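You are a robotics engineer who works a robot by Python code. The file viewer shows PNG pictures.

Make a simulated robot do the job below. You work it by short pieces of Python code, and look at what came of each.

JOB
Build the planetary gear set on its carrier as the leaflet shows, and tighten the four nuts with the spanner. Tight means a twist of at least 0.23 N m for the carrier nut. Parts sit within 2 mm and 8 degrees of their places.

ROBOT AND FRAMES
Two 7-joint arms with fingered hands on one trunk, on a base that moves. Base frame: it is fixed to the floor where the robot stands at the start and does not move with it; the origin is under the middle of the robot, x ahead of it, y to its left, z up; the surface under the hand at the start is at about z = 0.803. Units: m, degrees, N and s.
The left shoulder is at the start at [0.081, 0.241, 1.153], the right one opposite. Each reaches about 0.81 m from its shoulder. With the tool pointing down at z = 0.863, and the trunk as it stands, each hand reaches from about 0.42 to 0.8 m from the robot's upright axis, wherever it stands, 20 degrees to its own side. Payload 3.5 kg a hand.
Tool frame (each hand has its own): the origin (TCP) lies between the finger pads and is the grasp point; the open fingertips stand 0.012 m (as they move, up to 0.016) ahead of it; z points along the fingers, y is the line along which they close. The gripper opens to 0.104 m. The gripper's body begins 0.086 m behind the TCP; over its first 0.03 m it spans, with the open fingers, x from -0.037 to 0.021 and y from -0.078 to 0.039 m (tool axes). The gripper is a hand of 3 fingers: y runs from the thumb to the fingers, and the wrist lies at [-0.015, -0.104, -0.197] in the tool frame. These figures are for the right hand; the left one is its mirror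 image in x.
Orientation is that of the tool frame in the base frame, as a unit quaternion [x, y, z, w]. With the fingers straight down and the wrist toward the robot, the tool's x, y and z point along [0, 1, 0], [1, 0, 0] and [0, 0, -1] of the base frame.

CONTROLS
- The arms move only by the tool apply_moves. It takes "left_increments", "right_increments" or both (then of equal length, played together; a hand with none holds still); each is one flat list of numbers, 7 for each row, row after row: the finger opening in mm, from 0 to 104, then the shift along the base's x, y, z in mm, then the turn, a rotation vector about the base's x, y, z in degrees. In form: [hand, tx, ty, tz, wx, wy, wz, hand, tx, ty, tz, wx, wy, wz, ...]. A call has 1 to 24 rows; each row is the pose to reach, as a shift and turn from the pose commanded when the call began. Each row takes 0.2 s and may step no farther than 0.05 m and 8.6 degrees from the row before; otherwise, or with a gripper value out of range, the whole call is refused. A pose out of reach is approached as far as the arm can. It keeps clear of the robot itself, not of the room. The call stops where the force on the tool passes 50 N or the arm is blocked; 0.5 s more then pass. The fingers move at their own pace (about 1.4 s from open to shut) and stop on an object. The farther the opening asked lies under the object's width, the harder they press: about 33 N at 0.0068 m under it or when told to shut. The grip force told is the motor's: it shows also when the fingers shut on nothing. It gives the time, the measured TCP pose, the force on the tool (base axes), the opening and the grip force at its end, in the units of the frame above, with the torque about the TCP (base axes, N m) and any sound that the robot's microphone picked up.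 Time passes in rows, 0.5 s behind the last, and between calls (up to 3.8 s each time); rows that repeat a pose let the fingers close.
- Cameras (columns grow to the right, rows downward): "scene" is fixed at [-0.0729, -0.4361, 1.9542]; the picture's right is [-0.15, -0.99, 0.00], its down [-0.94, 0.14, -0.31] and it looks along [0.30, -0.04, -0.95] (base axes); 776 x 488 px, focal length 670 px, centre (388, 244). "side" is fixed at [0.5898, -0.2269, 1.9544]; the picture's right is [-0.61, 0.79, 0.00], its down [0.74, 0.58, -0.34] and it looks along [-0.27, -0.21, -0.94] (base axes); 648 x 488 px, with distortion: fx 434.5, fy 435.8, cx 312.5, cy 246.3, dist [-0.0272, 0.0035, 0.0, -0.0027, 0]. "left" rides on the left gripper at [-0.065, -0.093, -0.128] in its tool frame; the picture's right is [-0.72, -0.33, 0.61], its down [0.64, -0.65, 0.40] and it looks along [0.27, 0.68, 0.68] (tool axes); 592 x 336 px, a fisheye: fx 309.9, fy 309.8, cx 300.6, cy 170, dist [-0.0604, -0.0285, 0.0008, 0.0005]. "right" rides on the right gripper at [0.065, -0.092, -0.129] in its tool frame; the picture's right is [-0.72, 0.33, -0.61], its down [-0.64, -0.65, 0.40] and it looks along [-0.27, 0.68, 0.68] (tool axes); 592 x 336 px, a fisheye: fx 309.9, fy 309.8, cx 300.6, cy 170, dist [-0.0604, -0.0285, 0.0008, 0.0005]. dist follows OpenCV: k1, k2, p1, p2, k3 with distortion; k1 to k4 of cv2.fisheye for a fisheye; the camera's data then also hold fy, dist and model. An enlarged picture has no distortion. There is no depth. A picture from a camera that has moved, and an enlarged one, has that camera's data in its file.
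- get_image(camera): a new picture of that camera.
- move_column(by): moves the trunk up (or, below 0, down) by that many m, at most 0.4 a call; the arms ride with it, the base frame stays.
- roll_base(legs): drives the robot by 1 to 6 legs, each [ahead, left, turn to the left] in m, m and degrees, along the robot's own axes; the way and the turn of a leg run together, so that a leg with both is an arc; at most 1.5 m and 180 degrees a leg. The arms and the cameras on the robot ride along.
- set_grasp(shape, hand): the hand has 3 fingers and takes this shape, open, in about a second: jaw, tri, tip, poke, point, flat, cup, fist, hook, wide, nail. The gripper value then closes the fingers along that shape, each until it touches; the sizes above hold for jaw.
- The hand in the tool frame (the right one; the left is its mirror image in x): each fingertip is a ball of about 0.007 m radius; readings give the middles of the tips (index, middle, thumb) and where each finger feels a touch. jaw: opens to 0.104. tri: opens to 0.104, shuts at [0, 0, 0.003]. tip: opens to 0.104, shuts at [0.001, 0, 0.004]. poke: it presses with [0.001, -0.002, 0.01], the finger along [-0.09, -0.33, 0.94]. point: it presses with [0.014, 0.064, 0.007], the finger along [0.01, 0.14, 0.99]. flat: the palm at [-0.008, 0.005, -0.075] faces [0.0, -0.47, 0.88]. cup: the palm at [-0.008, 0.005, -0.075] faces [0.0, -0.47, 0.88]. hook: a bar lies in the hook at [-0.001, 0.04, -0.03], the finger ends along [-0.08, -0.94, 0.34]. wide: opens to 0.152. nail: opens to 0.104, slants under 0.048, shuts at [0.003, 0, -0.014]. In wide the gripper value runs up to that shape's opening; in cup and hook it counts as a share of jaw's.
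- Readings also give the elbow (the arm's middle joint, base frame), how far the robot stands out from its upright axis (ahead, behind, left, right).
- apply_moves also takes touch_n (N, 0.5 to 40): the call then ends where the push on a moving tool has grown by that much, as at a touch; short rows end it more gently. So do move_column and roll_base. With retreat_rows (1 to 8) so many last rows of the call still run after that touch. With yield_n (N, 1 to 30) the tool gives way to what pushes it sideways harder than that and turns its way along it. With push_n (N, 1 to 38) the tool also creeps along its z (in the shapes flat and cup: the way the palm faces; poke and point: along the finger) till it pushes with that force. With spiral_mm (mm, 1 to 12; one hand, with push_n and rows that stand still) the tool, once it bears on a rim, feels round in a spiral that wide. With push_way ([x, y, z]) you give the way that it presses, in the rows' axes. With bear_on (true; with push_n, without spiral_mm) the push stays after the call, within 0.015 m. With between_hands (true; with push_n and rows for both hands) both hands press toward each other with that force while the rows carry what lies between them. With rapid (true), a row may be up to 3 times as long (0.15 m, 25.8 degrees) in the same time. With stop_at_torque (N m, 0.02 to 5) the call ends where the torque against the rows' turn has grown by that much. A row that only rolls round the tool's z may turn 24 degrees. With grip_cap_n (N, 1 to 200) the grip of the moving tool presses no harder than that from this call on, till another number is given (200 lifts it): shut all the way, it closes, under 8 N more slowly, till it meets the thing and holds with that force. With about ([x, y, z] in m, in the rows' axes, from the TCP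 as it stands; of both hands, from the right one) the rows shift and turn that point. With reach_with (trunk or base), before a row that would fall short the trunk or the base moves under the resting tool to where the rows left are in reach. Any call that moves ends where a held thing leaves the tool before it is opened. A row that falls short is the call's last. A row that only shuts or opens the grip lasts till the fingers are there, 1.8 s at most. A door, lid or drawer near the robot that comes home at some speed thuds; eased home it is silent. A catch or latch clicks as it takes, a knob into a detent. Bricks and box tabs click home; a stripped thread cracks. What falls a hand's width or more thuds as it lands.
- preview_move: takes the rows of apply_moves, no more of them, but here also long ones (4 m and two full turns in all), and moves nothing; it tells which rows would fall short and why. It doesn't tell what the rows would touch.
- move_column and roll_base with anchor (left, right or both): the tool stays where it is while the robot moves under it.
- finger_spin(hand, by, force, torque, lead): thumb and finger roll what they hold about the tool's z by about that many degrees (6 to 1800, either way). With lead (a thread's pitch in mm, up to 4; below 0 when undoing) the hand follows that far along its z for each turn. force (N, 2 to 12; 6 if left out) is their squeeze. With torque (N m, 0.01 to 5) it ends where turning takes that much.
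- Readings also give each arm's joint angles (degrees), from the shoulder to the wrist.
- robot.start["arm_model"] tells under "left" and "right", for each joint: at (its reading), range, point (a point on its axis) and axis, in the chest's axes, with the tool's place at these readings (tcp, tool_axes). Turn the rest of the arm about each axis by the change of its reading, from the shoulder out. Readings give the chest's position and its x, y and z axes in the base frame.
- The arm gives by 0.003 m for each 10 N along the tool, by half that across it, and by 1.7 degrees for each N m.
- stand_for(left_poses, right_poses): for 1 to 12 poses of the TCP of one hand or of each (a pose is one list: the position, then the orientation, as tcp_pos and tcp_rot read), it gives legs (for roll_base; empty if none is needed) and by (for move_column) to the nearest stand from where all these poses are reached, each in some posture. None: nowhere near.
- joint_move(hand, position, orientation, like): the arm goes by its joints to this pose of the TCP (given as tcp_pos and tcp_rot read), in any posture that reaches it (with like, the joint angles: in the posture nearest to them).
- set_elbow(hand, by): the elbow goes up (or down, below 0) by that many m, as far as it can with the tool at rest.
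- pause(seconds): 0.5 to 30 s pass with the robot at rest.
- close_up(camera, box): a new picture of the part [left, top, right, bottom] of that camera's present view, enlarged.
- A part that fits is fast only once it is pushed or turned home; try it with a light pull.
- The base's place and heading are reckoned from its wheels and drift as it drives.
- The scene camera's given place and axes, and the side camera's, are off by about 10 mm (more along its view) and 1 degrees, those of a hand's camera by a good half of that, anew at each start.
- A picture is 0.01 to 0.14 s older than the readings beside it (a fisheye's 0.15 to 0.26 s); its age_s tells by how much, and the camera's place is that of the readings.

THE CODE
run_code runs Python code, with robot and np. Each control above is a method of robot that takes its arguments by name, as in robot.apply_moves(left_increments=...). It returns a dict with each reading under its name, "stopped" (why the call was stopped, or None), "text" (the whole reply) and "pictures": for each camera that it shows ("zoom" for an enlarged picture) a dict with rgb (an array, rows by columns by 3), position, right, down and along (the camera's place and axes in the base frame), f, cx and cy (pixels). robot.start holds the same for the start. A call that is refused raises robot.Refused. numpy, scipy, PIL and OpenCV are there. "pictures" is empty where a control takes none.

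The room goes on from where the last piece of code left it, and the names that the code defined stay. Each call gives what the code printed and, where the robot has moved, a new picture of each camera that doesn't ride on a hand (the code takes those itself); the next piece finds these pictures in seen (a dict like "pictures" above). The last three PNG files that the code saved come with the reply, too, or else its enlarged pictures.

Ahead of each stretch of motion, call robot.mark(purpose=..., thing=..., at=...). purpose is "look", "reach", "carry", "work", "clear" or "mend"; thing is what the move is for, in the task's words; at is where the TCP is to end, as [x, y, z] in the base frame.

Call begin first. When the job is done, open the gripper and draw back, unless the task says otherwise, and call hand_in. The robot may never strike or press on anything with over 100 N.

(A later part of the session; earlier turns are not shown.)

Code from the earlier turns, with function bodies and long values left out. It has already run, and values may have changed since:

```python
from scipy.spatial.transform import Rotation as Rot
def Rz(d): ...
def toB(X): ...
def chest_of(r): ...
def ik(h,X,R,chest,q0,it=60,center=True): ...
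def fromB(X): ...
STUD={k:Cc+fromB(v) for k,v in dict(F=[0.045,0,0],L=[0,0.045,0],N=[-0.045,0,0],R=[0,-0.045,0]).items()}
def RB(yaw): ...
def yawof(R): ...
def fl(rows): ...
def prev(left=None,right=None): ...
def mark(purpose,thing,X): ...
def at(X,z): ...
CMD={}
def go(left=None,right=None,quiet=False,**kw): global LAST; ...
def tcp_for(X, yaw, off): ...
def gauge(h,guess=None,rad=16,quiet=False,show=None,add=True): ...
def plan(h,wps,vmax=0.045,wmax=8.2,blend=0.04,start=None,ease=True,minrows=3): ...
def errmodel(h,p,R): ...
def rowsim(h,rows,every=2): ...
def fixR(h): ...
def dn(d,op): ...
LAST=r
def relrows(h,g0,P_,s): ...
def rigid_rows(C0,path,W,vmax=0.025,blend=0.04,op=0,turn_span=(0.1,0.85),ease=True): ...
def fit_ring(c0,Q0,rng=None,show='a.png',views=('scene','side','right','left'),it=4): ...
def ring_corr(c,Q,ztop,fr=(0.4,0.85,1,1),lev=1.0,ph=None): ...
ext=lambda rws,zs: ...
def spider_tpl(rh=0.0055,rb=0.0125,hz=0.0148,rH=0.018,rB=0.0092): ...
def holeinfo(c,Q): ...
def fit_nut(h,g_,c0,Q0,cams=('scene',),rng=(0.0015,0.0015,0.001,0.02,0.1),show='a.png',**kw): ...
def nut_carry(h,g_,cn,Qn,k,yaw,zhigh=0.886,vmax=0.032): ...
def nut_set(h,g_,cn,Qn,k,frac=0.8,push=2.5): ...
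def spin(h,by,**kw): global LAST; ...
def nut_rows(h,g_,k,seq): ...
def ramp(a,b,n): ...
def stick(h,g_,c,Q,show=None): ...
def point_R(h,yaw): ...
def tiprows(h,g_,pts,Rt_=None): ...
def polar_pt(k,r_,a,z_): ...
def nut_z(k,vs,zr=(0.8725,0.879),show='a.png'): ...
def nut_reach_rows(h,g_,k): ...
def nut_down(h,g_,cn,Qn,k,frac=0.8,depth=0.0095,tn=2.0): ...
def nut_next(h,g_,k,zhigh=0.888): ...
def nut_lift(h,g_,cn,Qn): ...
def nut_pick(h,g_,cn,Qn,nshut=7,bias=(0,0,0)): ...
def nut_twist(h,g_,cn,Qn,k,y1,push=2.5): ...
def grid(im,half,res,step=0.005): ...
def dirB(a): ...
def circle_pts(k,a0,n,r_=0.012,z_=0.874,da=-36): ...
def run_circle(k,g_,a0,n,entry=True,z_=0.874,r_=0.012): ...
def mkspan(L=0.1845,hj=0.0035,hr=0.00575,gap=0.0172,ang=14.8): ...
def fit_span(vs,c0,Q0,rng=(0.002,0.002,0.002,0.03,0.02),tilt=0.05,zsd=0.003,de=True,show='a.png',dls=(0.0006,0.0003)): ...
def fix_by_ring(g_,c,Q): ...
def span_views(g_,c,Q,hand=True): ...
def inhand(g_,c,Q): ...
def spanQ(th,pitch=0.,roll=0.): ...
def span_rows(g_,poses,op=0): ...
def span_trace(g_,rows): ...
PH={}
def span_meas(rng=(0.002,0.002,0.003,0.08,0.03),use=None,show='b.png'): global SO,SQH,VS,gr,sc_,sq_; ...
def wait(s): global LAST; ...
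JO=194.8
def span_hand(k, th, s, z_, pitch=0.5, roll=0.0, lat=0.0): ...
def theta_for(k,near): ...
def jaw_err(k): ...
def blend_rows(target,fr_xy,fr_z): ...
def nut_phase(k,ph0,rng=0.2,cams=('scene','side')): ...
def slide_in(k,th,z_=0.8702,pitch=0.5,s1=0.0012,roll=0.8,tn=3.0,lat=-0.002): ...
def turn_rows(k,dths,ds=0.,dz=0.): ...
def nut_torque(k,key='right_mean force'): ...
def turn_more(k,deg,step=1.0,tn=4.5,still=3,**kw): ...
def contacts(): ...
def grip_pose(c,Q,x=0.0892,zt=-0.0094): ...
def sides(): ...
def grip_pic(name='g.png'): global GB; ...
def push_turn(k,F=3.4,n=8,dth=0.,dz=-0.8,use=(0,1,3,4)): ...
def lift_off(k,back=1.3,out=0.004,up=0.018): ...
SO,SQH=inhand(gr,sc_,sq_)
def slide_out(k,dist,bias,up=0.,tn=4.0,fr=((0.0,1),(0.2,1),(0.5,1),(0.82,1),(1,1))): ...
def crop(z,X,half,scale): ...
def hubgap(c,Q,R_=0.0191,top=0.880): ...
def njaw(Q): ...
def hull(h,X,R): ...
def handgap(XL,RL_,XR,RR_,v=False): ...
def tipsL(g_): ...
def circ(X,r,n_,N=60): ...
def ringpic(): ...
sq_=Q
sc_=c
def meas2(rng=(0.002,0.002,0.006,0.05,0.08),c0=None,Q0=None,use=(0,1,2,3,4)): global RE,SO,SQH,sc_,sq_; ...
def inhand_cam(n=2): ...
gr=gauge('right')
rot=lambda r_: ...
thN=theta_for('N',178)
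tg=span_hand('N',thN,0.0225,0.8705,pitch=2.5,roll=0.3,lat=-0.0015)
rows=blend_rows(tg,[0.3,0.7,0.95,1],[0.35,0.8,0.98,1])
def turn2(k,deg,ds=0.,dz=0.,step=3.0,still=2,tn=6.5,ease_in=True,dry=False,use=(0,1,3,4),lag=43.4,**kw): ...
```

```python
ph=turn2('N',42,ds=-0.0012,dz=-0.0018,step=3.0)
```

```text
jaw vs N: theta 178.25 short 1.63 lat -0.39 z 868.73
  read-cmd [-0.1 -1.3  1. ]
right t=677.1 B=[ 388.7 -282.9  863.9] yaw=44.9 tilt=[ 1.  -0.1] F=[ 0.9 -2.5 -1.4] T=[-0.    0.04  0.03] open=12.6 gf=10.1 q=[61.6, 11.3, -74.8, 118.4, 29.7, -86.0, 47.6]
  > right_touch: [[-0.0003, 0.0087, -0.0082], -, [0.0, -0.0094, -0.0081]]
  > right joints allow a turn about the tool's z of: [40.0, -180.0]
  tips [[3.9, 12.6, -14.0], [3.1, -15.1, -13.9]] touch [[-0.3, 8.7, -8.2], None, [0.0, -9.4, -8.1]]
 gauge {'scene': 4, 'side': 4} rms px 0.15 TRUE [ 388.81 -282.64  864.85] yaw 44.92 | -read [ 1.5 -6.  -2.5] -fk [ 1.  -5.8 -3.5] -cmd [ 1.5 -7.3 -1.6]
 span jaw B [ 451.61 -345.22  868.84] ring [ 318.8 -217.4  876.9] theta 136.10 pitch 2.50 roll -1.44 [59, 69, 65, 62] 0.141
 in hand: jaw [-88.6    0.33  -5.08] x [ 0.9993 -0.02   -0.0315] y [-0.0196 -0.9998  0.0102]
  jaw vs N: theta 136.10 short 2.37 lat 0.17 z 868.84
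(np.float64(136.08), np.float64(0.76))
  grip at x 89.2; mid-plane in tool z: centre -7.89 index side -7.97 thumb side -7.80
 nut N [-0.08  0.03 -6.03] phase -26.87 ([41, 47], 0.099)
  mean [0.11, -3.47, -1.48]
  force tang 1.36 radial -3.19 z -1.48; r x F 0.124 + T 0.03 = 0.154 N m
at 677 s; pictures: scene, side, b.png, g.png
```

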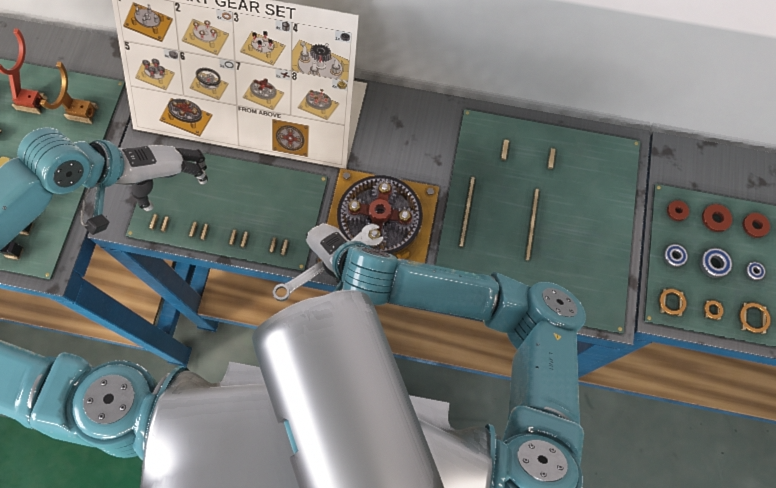

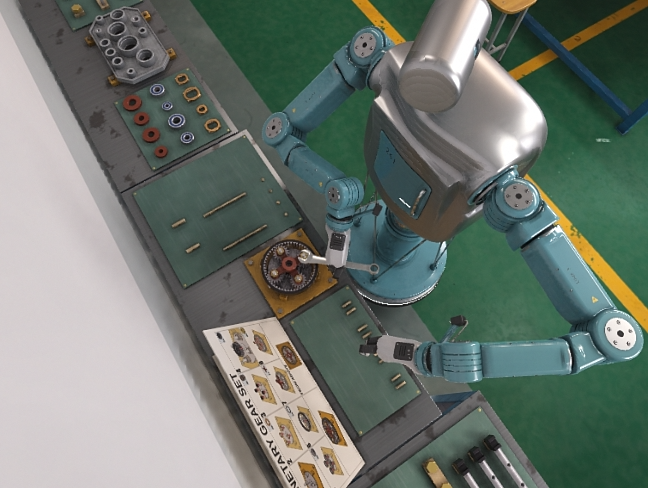

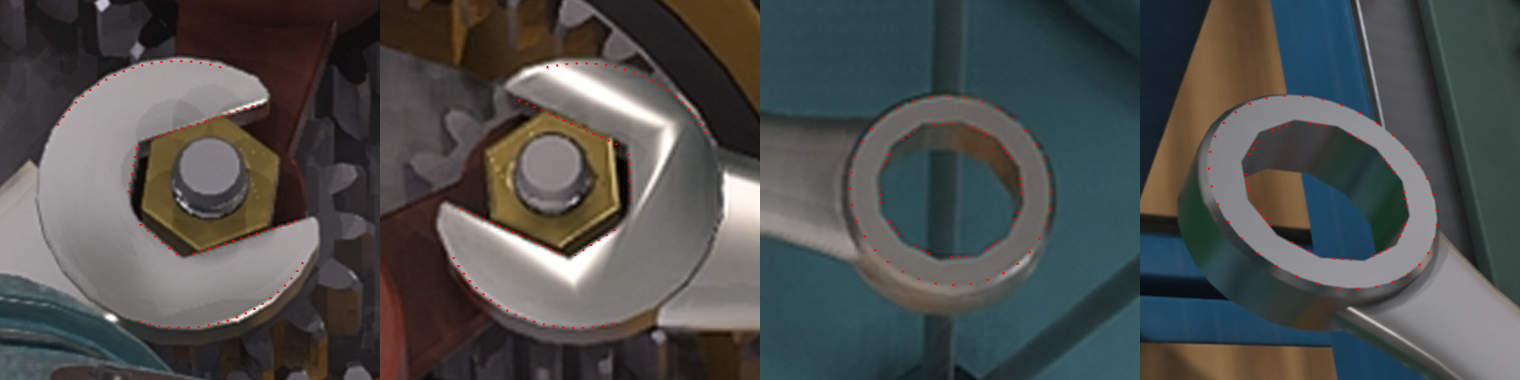

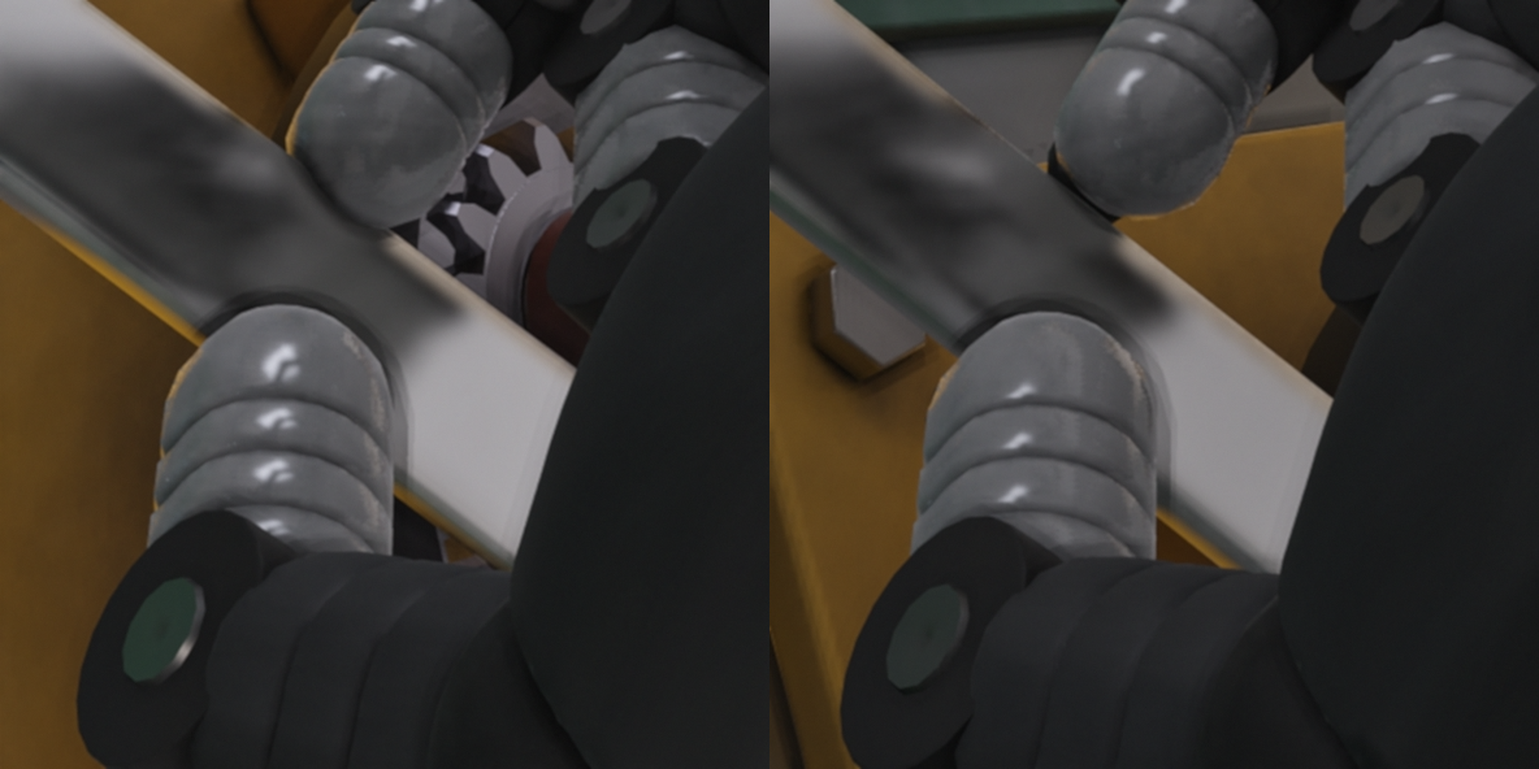

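```python
def ringpose(k,th,off=92,z=0.876,tilt=0.):
    X=at(STUD[k],z)+0.1865*dirB(th); R_=RB(th+off-360)
    return X,R_
ch=chest_of(LAST)
for k,ths in(('N',(136,120,104)),('L',(157,140,120,100,83)),('F',(131,112,90,71))):
    for off in(98,235):
        q=np.array(LAST['left_joint angles']); out=[]
        X,R_=ringpose(k,ths[0],off); p0,R0_=CMD['left']; y0=yawof(R0_); y1=(ths[0]+off+180)%360-180
        if off==98 and y1>0: y1-=360
        for f in np.linspace(0,1,12): q=ik('left',p0+(X-p0)*f,RB(y0+(y1-y0)*f),ch,q,it=12,center=True)[0]
        for th in np.linspace(ths[0],ths[-1],13):
            X,R_=ringpose(k,th,off); q,e,m,j,el=ik('left',X,R_,ch,q,it=14,center=True)
            out.append((round(th),np.round(q).astype(int).tolist(),round(e,4),round(m),j,np.round(toB(el),2).tolist()))
        print(k,off); [print('   ',o) for o in out[::4]]
```

```text
N 98
    (136, [77, 54, -81, 124, 106, -71, -63], np.float64(0.0), 20, 4, [0.26, 0.11, 1.08])
    (125, [79, 51, -81, 115, 112, -80, -78], np.float64(0.0), 29, 4, [0.28, 0.1, 1.09])
    (115, [83, 47, -84, 105, 115, -88, -92], np.float64(0.0), 27, 6, [0.3, 0.08, 1.1])
    (104, [89, 41, -90, 94, 117, -94, -107], np.float64(0.0), 21, 6, [0.32, 0.06, 1.11])
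N 235
    (136, [84, 36, -104, 144, 33, -115, 123], np.float64(0.1137), 0, 4, [0.33, 0.04, 1.08])
    (125, [91, 51, -109, 144, 29, -95, 106], np.float64(0.1183), 0, 4, [0.29, 0.1, 1.11])
    (115, [88, 61, -102, 144, 31, -78, 84], np.float64(0.0593), 0, 4, [0.24, 0.13, 1.11])
    (104, [84, 66, -95, 141, 39, -64, 64], np.float64(0.0), 3, 4, [0.22, 0.14, 1.11])
L 98
    (157, [75, 58, -81, 130, 96, -60, -41], np.float64(0.0), 14, 4, [0.25, 0.12, 1.08])
    (132, [78, 55, -79, 110, 113, -80, -80], np.float64(0.0), 34, 4, [0.26, 0.11, 1.09])
    (108, [87, 43, -87, 84, 115, -99, -113], np.float64(0.0), 16, 6, [0.31, 0.07, 1.11])
    (83, [96, 21, -101, 50, 113, -111, -151], np.float64(0.0), 4, 6, [0.37, -0.03, 1.13])
L 235
    (157, [101, 19, -114, 144, 58, -111, 159], np.float64(0.0168), 0, 4, [0.37, -0.04, 1.15])
    (132, [104, 52, -120, 144, 33, -87, 112], np.float64(0.0706), 0, 4, [0.28, 0.11, 1.16])
    (108, [97, 70, -106, 134, 43, -55, 61], np.float64(0.0), 10, 4, [0.21, 0.15, 1.14])
    (83, [93, 62, -97, 107, 81, -41, 4], np.float64(0.0), 37, 4, [0.24, 0.13, 1.13])
F 98
    (131, [82, 43, -81, 97, 113, -82, -82], np.float64(0.0), 33, 6, [0.31, 0.07, 1.09])
    (111, [89, 32, -87, 73, 116, -98, -111], np.float64(0.0), 17, 6, [0.34, 0.02, 1.11])
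    (91, [94, 11, -98, 34, 114, -112, -147], np.float64(0.0), 3, 6, [0.38, -0.08, 1.12])
    (71, [94, -7, -101, 4, 102, -115, -172], np.float64(0.0866), 0, 6, [0.38, -0.18, 1.12])
F 235
    (131, [78, 45, -88, 138, 33, -96, 94], np.float64(0.0), 6, 4, [0.29, 0.08, 1.07])
    (111, [82, 57, -87, 127, 42, -67, 64], np.float64(0.0), 17, 4, [0.26, 0.12, 1.1])
    (91, [84, 55, -85, 107, 65, -50, 23], np.float64(0.0), 37, 4, [0.27, 0.11, 1.1])
    (71, [83, 42, -80, 80, 92, -52, -23], np.float64(0.0), 63, 6, [0.31, 0.06, 1.09])
at 677 s; pictures: none, as the robot has not moved
```

```python
RE=sc_+sq_@[0.1845,0,0]; RL=RB(136.1+95-360)
OFFL=np.array([0.0025,0.0010,0.0020])
Xg=tcp_for(RE,RL,OFFL); Xp=Xg+[0,0,0.022]
Rm=Rot.from_matrix(RL@CMD['left'][1].T).as_rotvec()
rowsL=plan('left',[(Xp+fromB(np.array([0.012,0.04,0.035])),Rot.from_rotvec(Rm*0.88).as_matrix()@CMD['left'][1],48),(Xp,RL,44)],blend=0.05)
d=-1.3*dirB(136)+np.array([0,0,-1.0]); rowsR=np.array([[0,*(d*0.7),0,0,0],[0,*d,0,0,0]])
rowsim('left',rowsL,5); print(handgap(Xp,RL,gr['tcp'],gr['Rt']),handgap(Xg,RL,gr['tcp'],gr['Rt'])); t=robot.preview_move(left_increments=fl(rowsL))['text']; print(len(rowsL),t)
if t.startswith('every'):
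    mark('reach','spanner',Xp); go(left=rowsL,right=rowsR); contacts()
    gl=gauge('left',add=False); gr=gauge('right'); meas2(rng=(0.001,0.001,0.002,0.02,0.04),use=(0,5,3,4)); ringpic()
```

```text
[ 91  88 -80 120 103 -56 -22] [0.11 0.18 1.16] 0.0
   [ 90  79 -81 124 116 -65 -50] [0.16 0.17 1.15] 0.0
   [ 87  58 -84 126 114 -72 -64] [0.26 0.12 1.12] 0.0
   [ 86  55 -86 126 113 -71 -65] [0.27 0.11 1.11] 0.0
17 25
13 every row is in reach
left fingertips at the last pose, as now bent (base frame): [[0.18, -0.323, 0.901], [0.19, -0.337, 0.901], [0.265, -0.279, 0.902]]
  read-cmd [-0.5  1.9  0.4]
  read-cmd [-0.8  0.6  2.2]
left t=680.1 B=[ 317.  -213.1  901.3] yaw=-129.2 tilt=[0.4 0.2] F=[ 0.2 -0.8  0.5] T=[ 0.01  0.   -0.01] open=43.5 gf=0.1 q=[88.7, 54.7, -89.0, 125.5, 113.7, -70.1, -65.9]
right t=680.1 B=[ 388.8 -281.9  864.2] yaw=44.9 tilt=[ 1.  -0.1] F=[-1.2 -1.2 -1.3] T=[0.01 0.   0.07] open=12.6 gf=10.4 q=[61.3, 11.5, -75.0, 118.2, 29.4, -85.5, 47.4]
  > right_touch: [[-0.0013, 0.0078, -0.0081], -, [0.0003, -0.0104, -0.0075]]
  > left joints allow a turn about the tool's z of: [100.0, -50.0]
  > right joints allow a turn about the tool's z of: [40.0, -180.0]
  tips [[3.9, 12.6, -14.0], [3.1, -15.1, -13.9]] touch [[-1.3, 7.8, -8.1], None, [0.3, -10.4, -7.5]]
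 gauge {'scene': 4, 'side': 4} rms px 0.26 TRUE [ 316.03 -215.33  901.04] yaw -129.22 | -read [ 2.7 -6.2 -3.9] -fk [ 3.2 -5.1 -4.3] -cmd [ 2.2 -4.3 -3.5]
 gauge {'scene': 4, 'side': 4} rms px 0.12 TRUE [ 388.59 -282.99  863.87] yaw 44.96 | -read [ 1.1 -7.3 -3.7] -fk [ 1.3 -6.2 -4.1] -cmd [ 0.3 -6.8 -1.6]
 span jaw B [ 452.06 -345.24  868.15] ring [ 319.8 -216.7  874.9] theta 135.82 pitch 2.10 roll -4.35 [53, 78, 3, 8] 0.088
 in hand: jaw [-88.84   0.98  -5.31] x [ 0.9996 -0.0143 -0.0252] y [-0.0128 -0.9981  0.0607]
 ring in left tool [ 3.99 -1.25 26.1 ] jaw eff (np.float64(135.66), np.float64(3.67))
  grip at x 89.4; mid-plane in tool z: centre -7.56 index side -8.08 thumb side -7.05
at 680 s; pictures: scene, side, b.png, a.png
```

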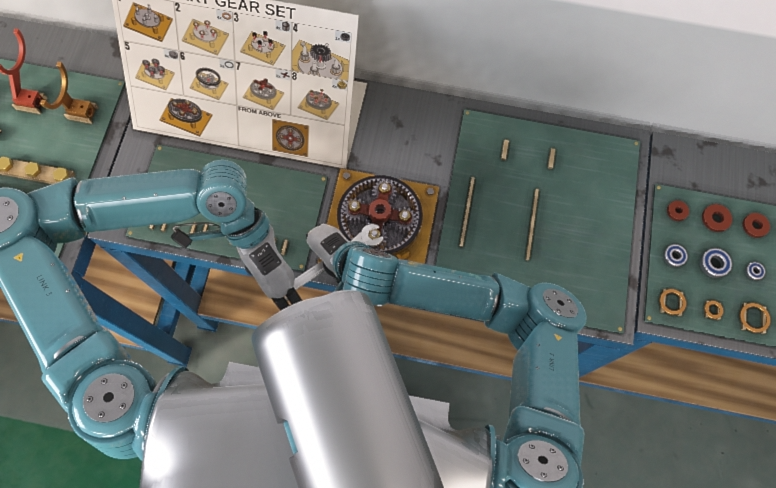

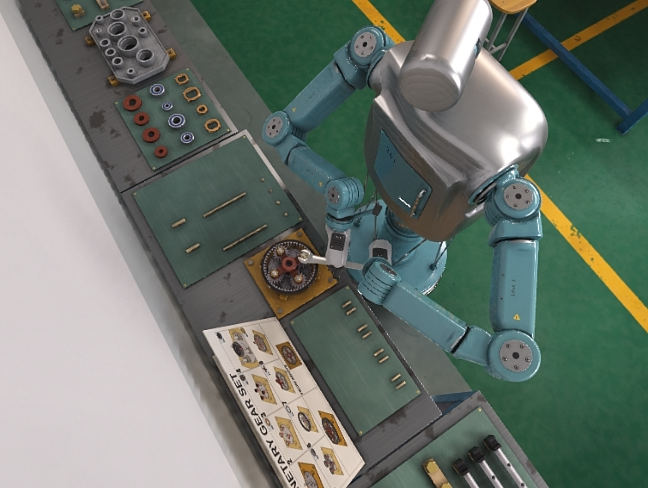

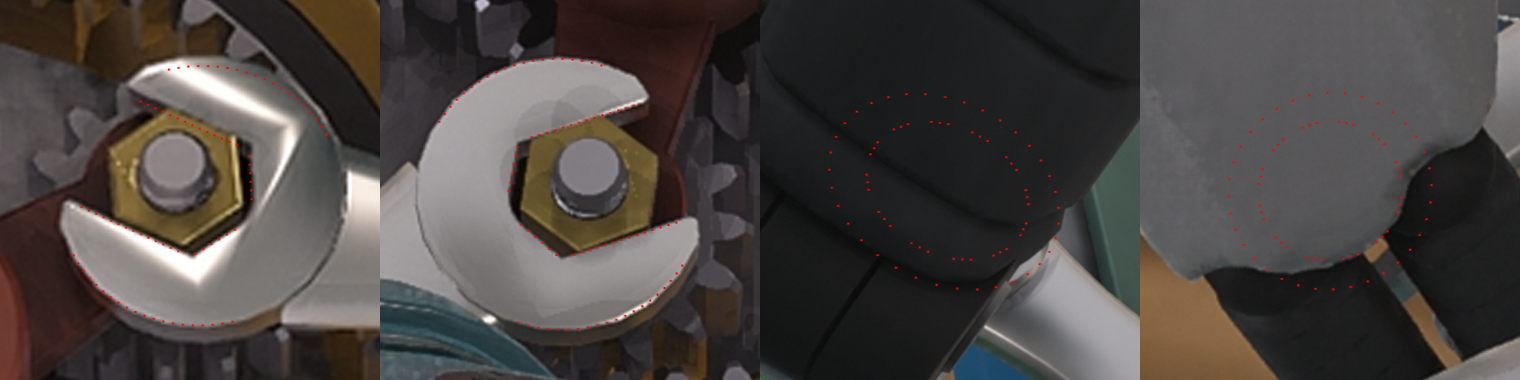

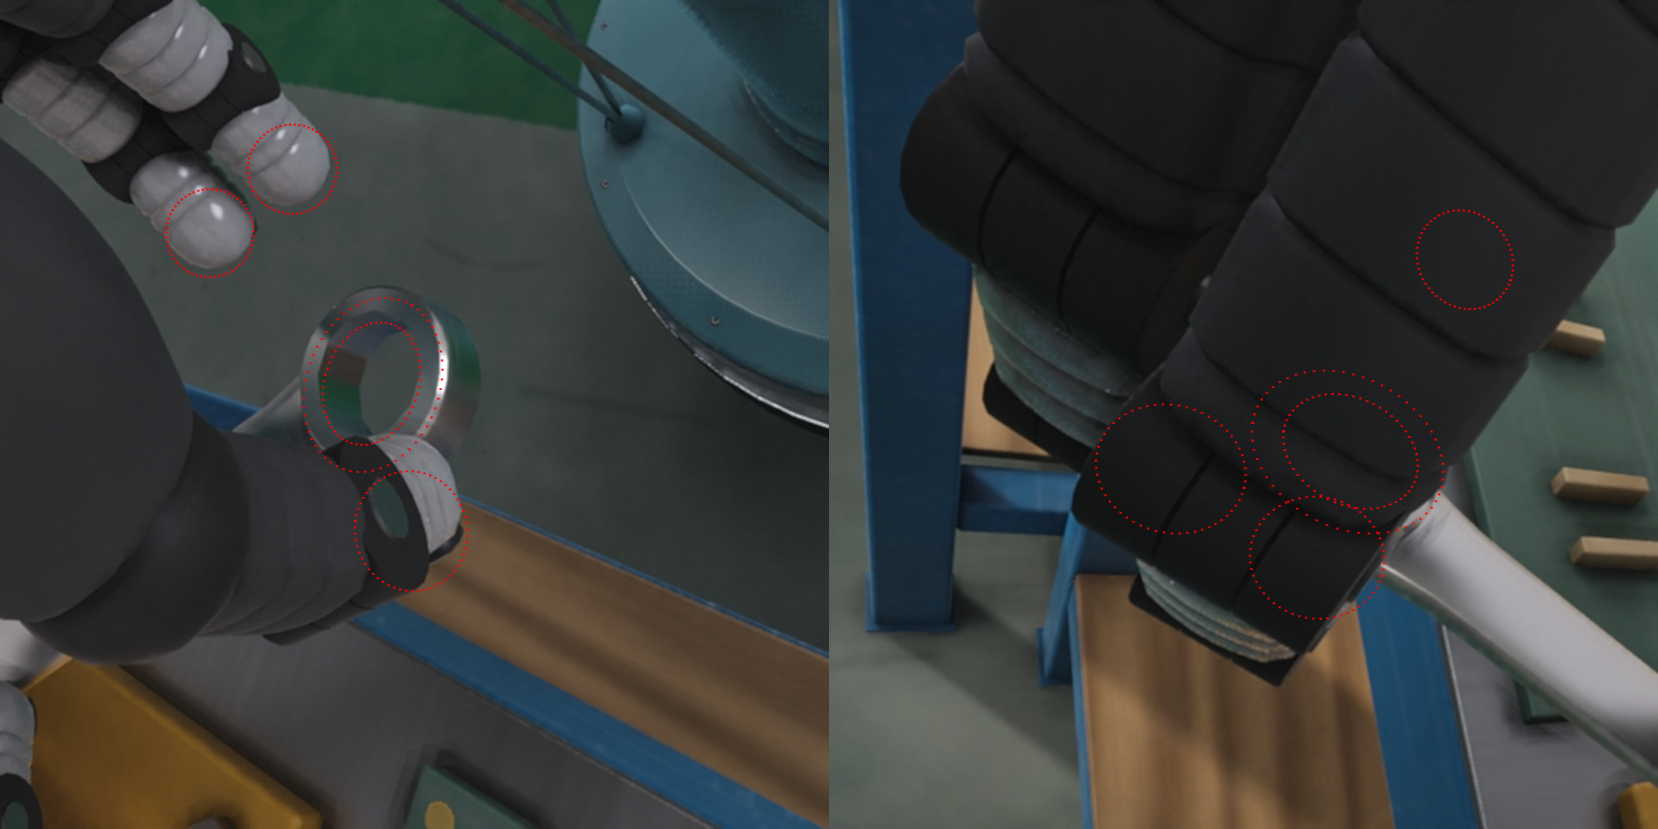

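```python
Q0=spanQ(136.1,2.1,-1.2)
meas2(rng=(0.0015,0.0015,0.002,0.02,0.03),Q0=Q0,use=(0,5,2))
o=gl['Rt'].T@(RE-gl['tcp']); d=gl['Rt']@(o-OFFL)*1e3; print(np.round(toB(d),1))
```

```text
span jaw B [ 451.65 -345.47  868.71] ring [ 318.5 -217.9  875.3] theta 136.22 pitch 2.03 roll -0.74 [68, 59, 52] 0.132
 in hand: jaw [-88.7    0.54  -5.88] x [ 0.9995 -0.0213 -0.0241] y [-0.0214 -0.9998 -0.0025]
 ring in left tool [ 3.7   0.46 25.76] jaw eff (np.float64(136.23), np.float64(0.2))
  grip at x 89.2; mid-plane in tool z: centre -8.02 index side -8.00 thumb side -8.05
[  1.2  -0.2 -23.8]
at 680 s; pictures: b.png
```

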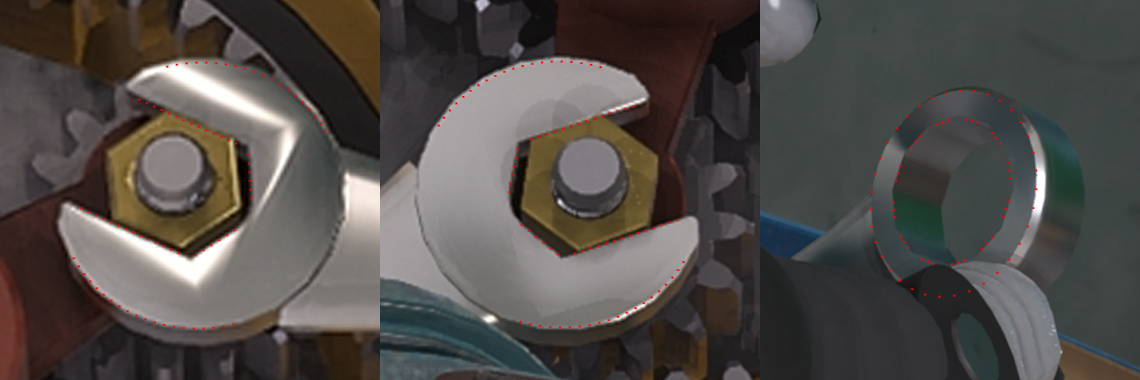

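```python
d=d+np.array([0,0,-0.8])
rows=np.array([[40,*(d*0.3),0,0,0],[37,*(d*0.72),0,0,0],[34,*(d*0.96),0,0,0],[33,*d,0,0,0],[0,*d,0,0,0]])
mark('reach','spanner',gl['tcp']+d/1e3); go(left=rows,grip_cap_n=8); contacts(); print(LAST['left_fingertips'],LAST['right_wrist_force'])
gl=gauge('left',add=False); gr=gauge('right'); meas2(rng=(0.001,0.001,0.002,0.02,0.03),use=(0,5,2)); ringpic()
```

```text
read-cmd [-0.4  2.   0.7]
left t=682.3 B=[ 318.2 -213.3  877. ] yaw=-129.2 tilt=[0.3 0.3] F=[ 0.2 -0.6 -0.2] T=[-0.05 -0.03 -0.01] open=22.0 gf=5.5 q=[85.7, 54.2, -90.4, 124.1, 110.8, -68.5, -67.7]
  > left_touch: [[-0.0036, 0.0116, 0.0043], [0.0105, 0.0127, 0.0038], [-0.0009, -0.0112, 0.0036]]
  > right_touch: [[-0.002, 0.0081, -0.0084], -, [0.0, -0.0101, -0.0068]]
  > left joints allow a turn about the tool's z of: [90.0, -50.0]
  tips [[2.8, 13.2, -12.7], [3.1, -15.1, -13.9]] touch [[-2.0, 8.1, -8.4], None, [0.0, -10.1, -6.8]]
[[-0.0063, 0.0168, 0.0038], [0.0112, 0.0181, 0.0039], [-0.0005, -0.0182, 0.0036]] [-0.9, -0.3, -0.9]
 gauge {'scene': 4, 'side': 4} rms px 0.2 TRUE [ 317.2  -214.9   877.17] yaw -129.2 | -read [ 2.6 -5.6 -3.4] -fk [ 3.9 -4.8 -4.2] -cmd [ 2.2 -3.6 -2.8]
 gauge {'scene': 4, 'side': 4} rms px 0.13 TRUE [ 388.69 -282.63  863.89] yaw 45.03 | -read [ 1.3 -7.3 -3.8] -fk [ 2.2 -6.5 -4.3] -cmd [ 0.4 -6.4 -1.6]
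 span jaw B [ 451.83 -345.38  868.4 ] ring [ 319.3 -217.2  875. ] theta 135.96 pitch 2.05 roll -2.06 [66, 67, 45] 0.115
 in hand: jaw [-88.96   0.3   -5.6 ] x [ 0.9996 -0.0156 -0.0237] y [-0.0151 -0.9997  0.0205]
 ring in left tool [3.09 0.46 2.14] jaw eff (np.float64(135.92), np.float64(1.46))
  grip at x 89.5; mid-plane in tool z: centre -7.72 index side -7.90 thumb side -7.55
at 682 s; pictures: scene, side, b.png, a.png
```

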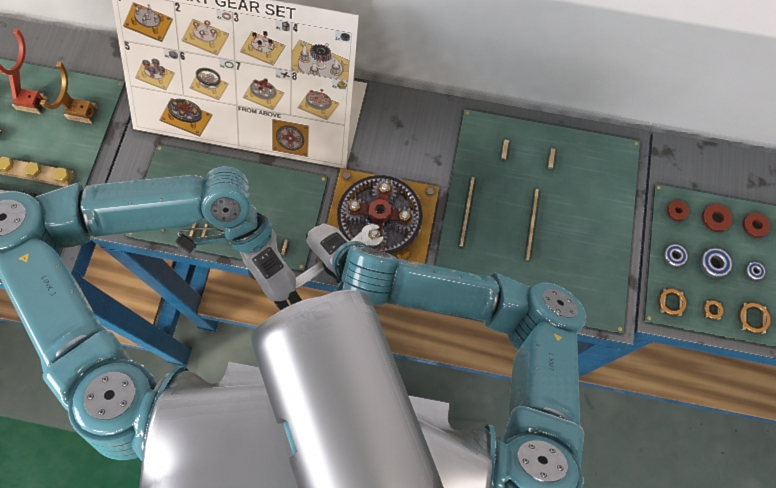

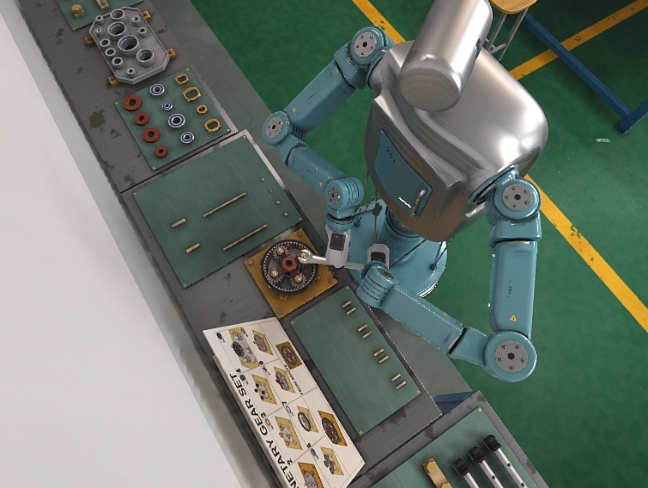

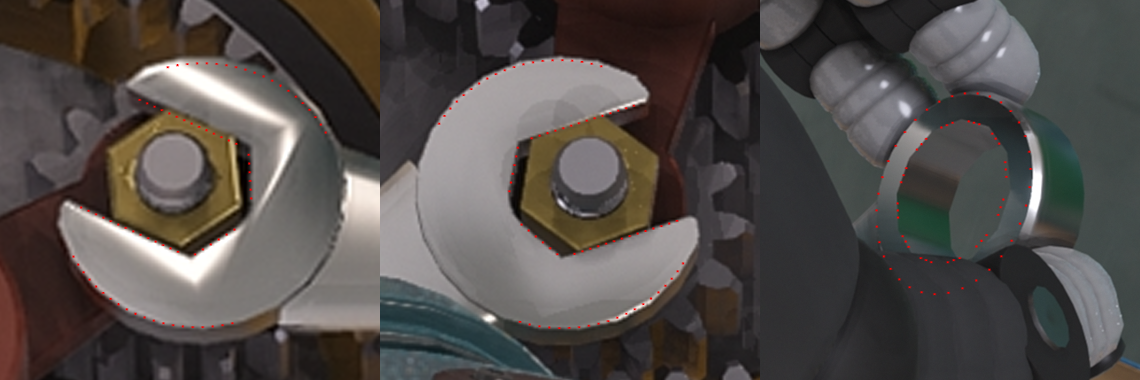

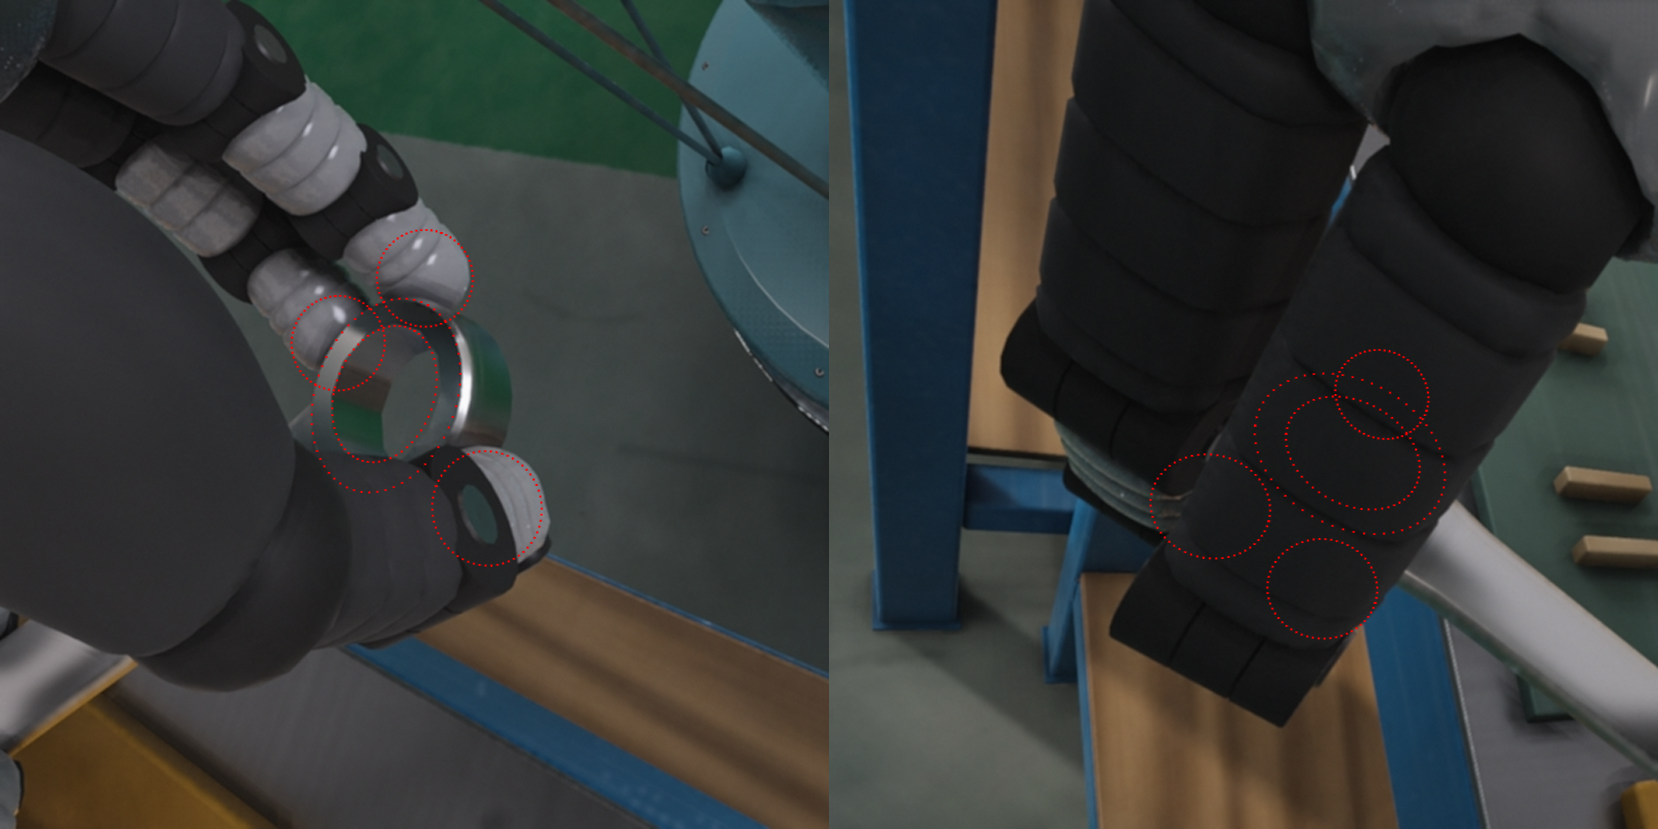

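```python
def hand_rows(h,g_,poses,op=0):
    p0,R0__=CMD[h]; e0=errmodel(h,p0,R0__); rows=[]
    for X_,Rt_ in poses:
        d=X_-g_['tcp']; Q=Rt_@g_['Rt'].T; de=errmodel(h,p0+d,Q@R0__)-e0
        rows.append([op,*((d-de)*1e3),*np.degrees(Rot.from_matrix(Q).as_rotvec())])
    return np.array(rows)
def turnL(k,deg,dr=0.,dz=0.,step=2.0,still=2,tn=6.0,opR=30,pre=False,zt=-0.0101,dry=False,dyaw=0.,follow=True):
    """left hand turns by the ring end; the open right hand follows to its next pinch"""
    th,s,lat=jaw_err(k); n=int(np.ceil(abs(deg)/step)); a=deg*np.arange(1,n+1)/n; a=np.r_[a[0]*0.4,a]
    XR,RR=grip_pose(sc_,spanQ(th,np.degrees(sq_[2,0]),-0.3),x=0.0888,zt=zt); rvR=Rot.from_matrix(RR@gr['Rt'].T).as_rotvec()
    pl=[];pr=[]
    for i,x in enumerate(a):
        b=min(1,(i+1)/4); Q=Rz(-x); Qy=Rz(dyaw*x/deg)
        pl.append((STUD[k]+Q@(RE+Qy@(gl['tcp']-RE)-STUD[k]+dr*b*dirB(th))+[0,0,dz*x/deg],Q@Qy@gl['Rt']))
        pr.append((STUD[k]+Q@(gr['tcp']+(XR-gr['tcp'])*b-STUD[k])+[0,0,0.48*dz*x/deg],Q@Rot.from_rotvec(rvR*b).as_matrix()@gr['Rt']))
    L=hand_rows('left',gl,pl); R_=hand_rows('right',gr,pr,opR)
    L=np.vstack([L]+[L[-1:]]*still); R_=np.vstack([R_]+[R_[-1:]]*still)
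    if pre: L=np.vstack([np.zeros((1,7)),L]); R_=np.vstack([[opR,0,0,0,0,0,0],R_])
    if dry: rowsim('left',L,5); rowsim('right',R_,5); prev(left=L,right=R_); return
    mark('work','nut',pl[-1][0]); go(left=L,right=R_ if follow else None,touch_n=tn)
    if LAST['stopped']: fixR('left'); fixR('right')
    return a[-1]
def afterL(k,deg,lag=43.0,use=(0,5,2),show=True):
    global gl,gr
    gl=gauge('left'); gr=gauge('right'); Q=Rz(-deg)
    meas2(rng=(0.002,0.002,0.003,0.04,0.04),c0=STUD[k]+Q@(sc_-STUD[k]),Q0=Q@sq_,use=use); th,_,_=jaw_err(k); ph=nut_phase(k,th-lag,0.12)
    print('  pinch',np.round((SO+SQH@[0.0888,0,0])*1e3,2),LAST['left_fingertips'])
    if 'left_mean force' in LAST:
        F=np.array(LAST['left_mean force']); r_=RE-STUD[k]; T=np.array(LAST['left_ft_torque'])
        print(f"  left mean tang {F@dirB(th+90):.2f} radial {F@dirB(th):.2f} z {F[2]:.2f}; r x F {np.cross(r_,F)[2]:.3f} T {T[2]:.2f}; last tang {np.array(LAST['left_wrist_force'])@dirB(th+90):.2f}; right mean",LAST.get('right_mean force'))
    return ph
gl=gauge('left')
turnL('N',38,pre=True,dry=True)
```

```text
gauge {'scene': 4, 'side': 4} rms px 0.2 TRUE [ 317.2  -214.9   877.17] yaw -129.2 | -read [ 2.6 -5.6 -3.4] -fk [ 3.9 -4.8 -4.2] -cmd [ 2.2 -3.6 -2.8]
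  jaw vs N: theta 135.96 short 2.11 lat 0.27 z 868.40
   [ 85  54 -90 124 111 -68 -68] [0.27 0.11 1.11] 0.0
   [ 86  53 -90 117 114 -75 -79] [0.28 0.1  1.11] 0.0
   [ 87  49 -89 108 117 -84 -92] [0.29 0.09 1.11] 0.0
   [  88   44  -90   98  117  -93 -104] [0.31 0.07 1.11] 0.0
   [  90   38  -90   87  115 -101 -117] [0.33 0.04 1.11] 0.0
   [  90   38  -90   87  115 -101 -117] [0.33 0.04 1.11] 0.0
   [ 61  12 -75 118  29 -85  47] [ 0.33 -0.63  0.98] 0.0
   [ 61   8 -74 114  27 -88  52] [ 0.33 -0.62  0.97] 0.0
   [ 60   4 -74 110  22 -93  60] [ 0.33 -0.59  0.97] 0.0
   [ 60   0 -74 105  18 -97  66] [ 0.32 -0.57  0.97] 0.0
   [  60   -4  -73  100   15 -101   72] [ 0.32 -0.55  0.97] 0.0
   [  60   -4  -73  100   15 -101   72] [ 0.32 -0.55  0.97] 0.0
23 rows: every row is in reach
left fingertips at the last pose, as now bent (base frame): [[0.332, -0.281, 0.876], [0.329, -0.298, 0.876], [0.366, -0.291, 0.878]]
right fingertips at the last pose, as now bent (base frame): [[0.344, -0.385, 0.877], [0.327, -0.396, 0.922], [0.317, -0.38, 0.879]]
at 682 s; pictures: scene, side, 2933_zoom.png, 2934_zoom.png
```

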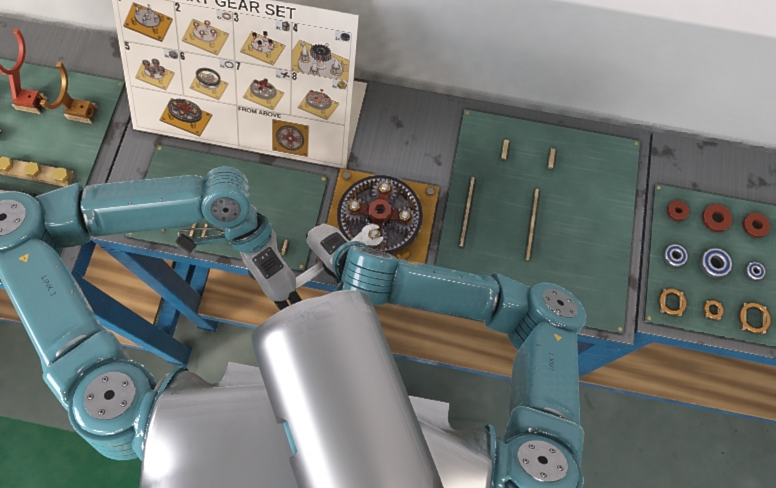

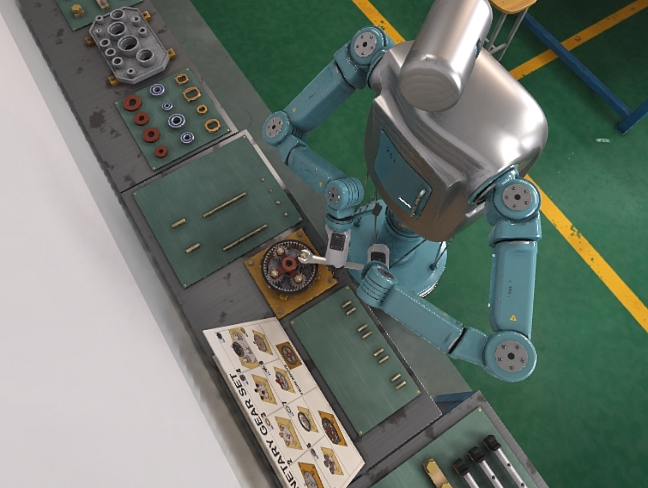

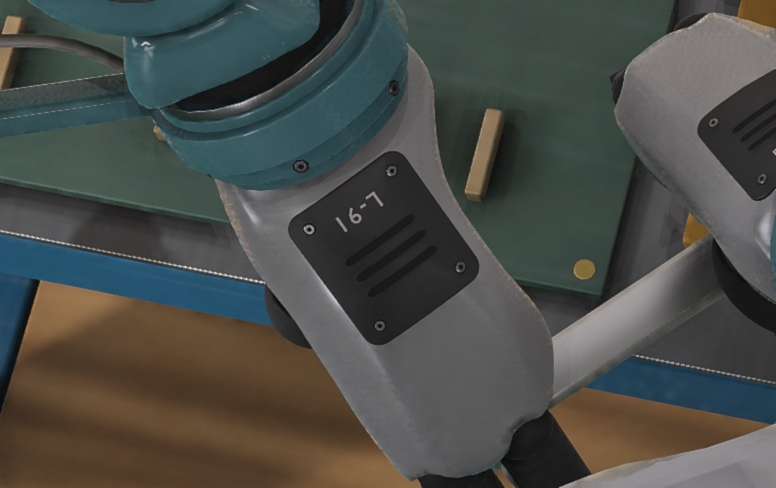

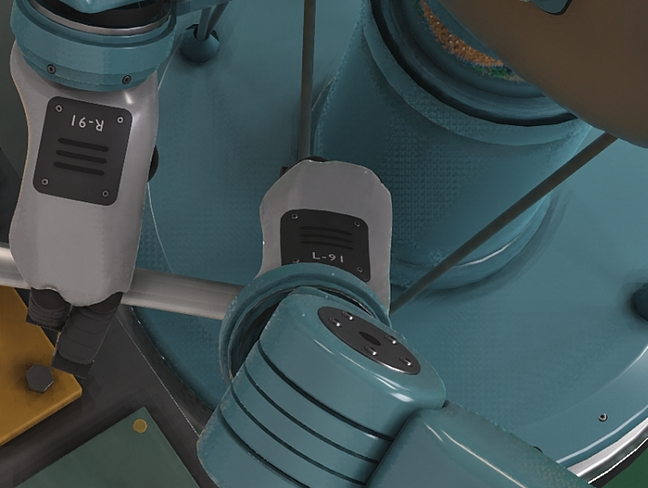

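```python
turnL('N',20,pre=True); ph=afterL('N',20); print('past finger-tight',(13.0-ph)%60)
```

```text
jaw vs N: theta 135.96 short 2.11 lat 0.27 z 868.40
  read-cmd [ 0.3  2.  -1.1]
  read-cmd [-1.6  1.1  1.1]
left t=686.6 B=[ 372.2 -175.4  875.1] yaw=-149.2 tilt=[0.4 0.4] F=[-2.5  1.6  0.2] T=[ 0.01  0.01 -0.05] open=21.6 gf=8.4 q=[88.5, 47.9, -90.1, 106.2, 117.5, -86.5, -94.5]
right t=686.6 B=[ 414.2 -263.9  860.5] yaw=26.3 tilt=[1.2 1.4] F=[ 0.3 -0.4  0.1] T=[-0.02  0.    0.01] open=30.2 gf=0.0 q=[61.5, 3.3, -74.2, 109.7, 22.7, -94.9, 61.3]
  > left_touch: [[-0.0045, 0.012, 0.0035], [0.0092, 0.0125, 0.0043], [-0.001, -0.0119, 0.003]]
  > left joints allow a turn about the tool's z of: [90.0, -100.0]
  > right joints allow a turn about the tool's z of: [30.0, -160.0]
 gauge {'scene': 4, 'side': 4} rms px 0.19 TRUE [ 371.99 -176.66  876.01] yaw -149.23 | -read [ 3.1 -6.3 -2.8] -fk [ 3.  -6.3 -2.6] -cmd [ 3.3 -4.2 -3.9]
 gauge {'scene': 3, 'side': 4} rms px 0.13 TRUE [ 414.67 -264.87  861.54] yaw 26.16 | -read [ 1.7 -7.4 -2.7] -fk [ 0.4 -6.5 -2.2] -cmd [ 0.1 -6.4 -1.6]
 span jaw B [ 452.34 -345.05  868.62] ring [ 372.5 -178.8  874.5] theta 115.64 pitch 1.83 roll -0.29 [70, 60, 46] 0.161
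 in hand: jaw [-88.31  -1.62  -9.88] x [ 1.      0.0088 -0.0002] y [ 0.0088 -0.9998  0.0165]
 ring in left tool [2.14 0.62 1.49] jaw eff (np.float64(115.67), np.float64(-0.19))
  grip at x 88.8; mid-plane in tool z: centre -9.90 index side -10.04 thumb side -9.76
  jaw vs N: theta 115.64 short 2.30 lat 0.09 z 868.62
 nut N [-0.09 -0.03 -6.31] phase 13.22 ([51, 44], 0.068)
  pinch [ 0.49 -0.84 -9.9 ] [[-0.0067, 0.0167, 0.0035], [0.0112, 0.0181, 0.0039], [-0.001, -0.0177, 0.0023]]
  left mean tang 1.62 radial 1.94 z 0.01; r x F 0.304 T -0.05; last tang 1.55; right mean [0.51, -0.15, 0.15]
past finger-tight 59.78011805561489
at 687 s; pictures: scene, side, b.png
```

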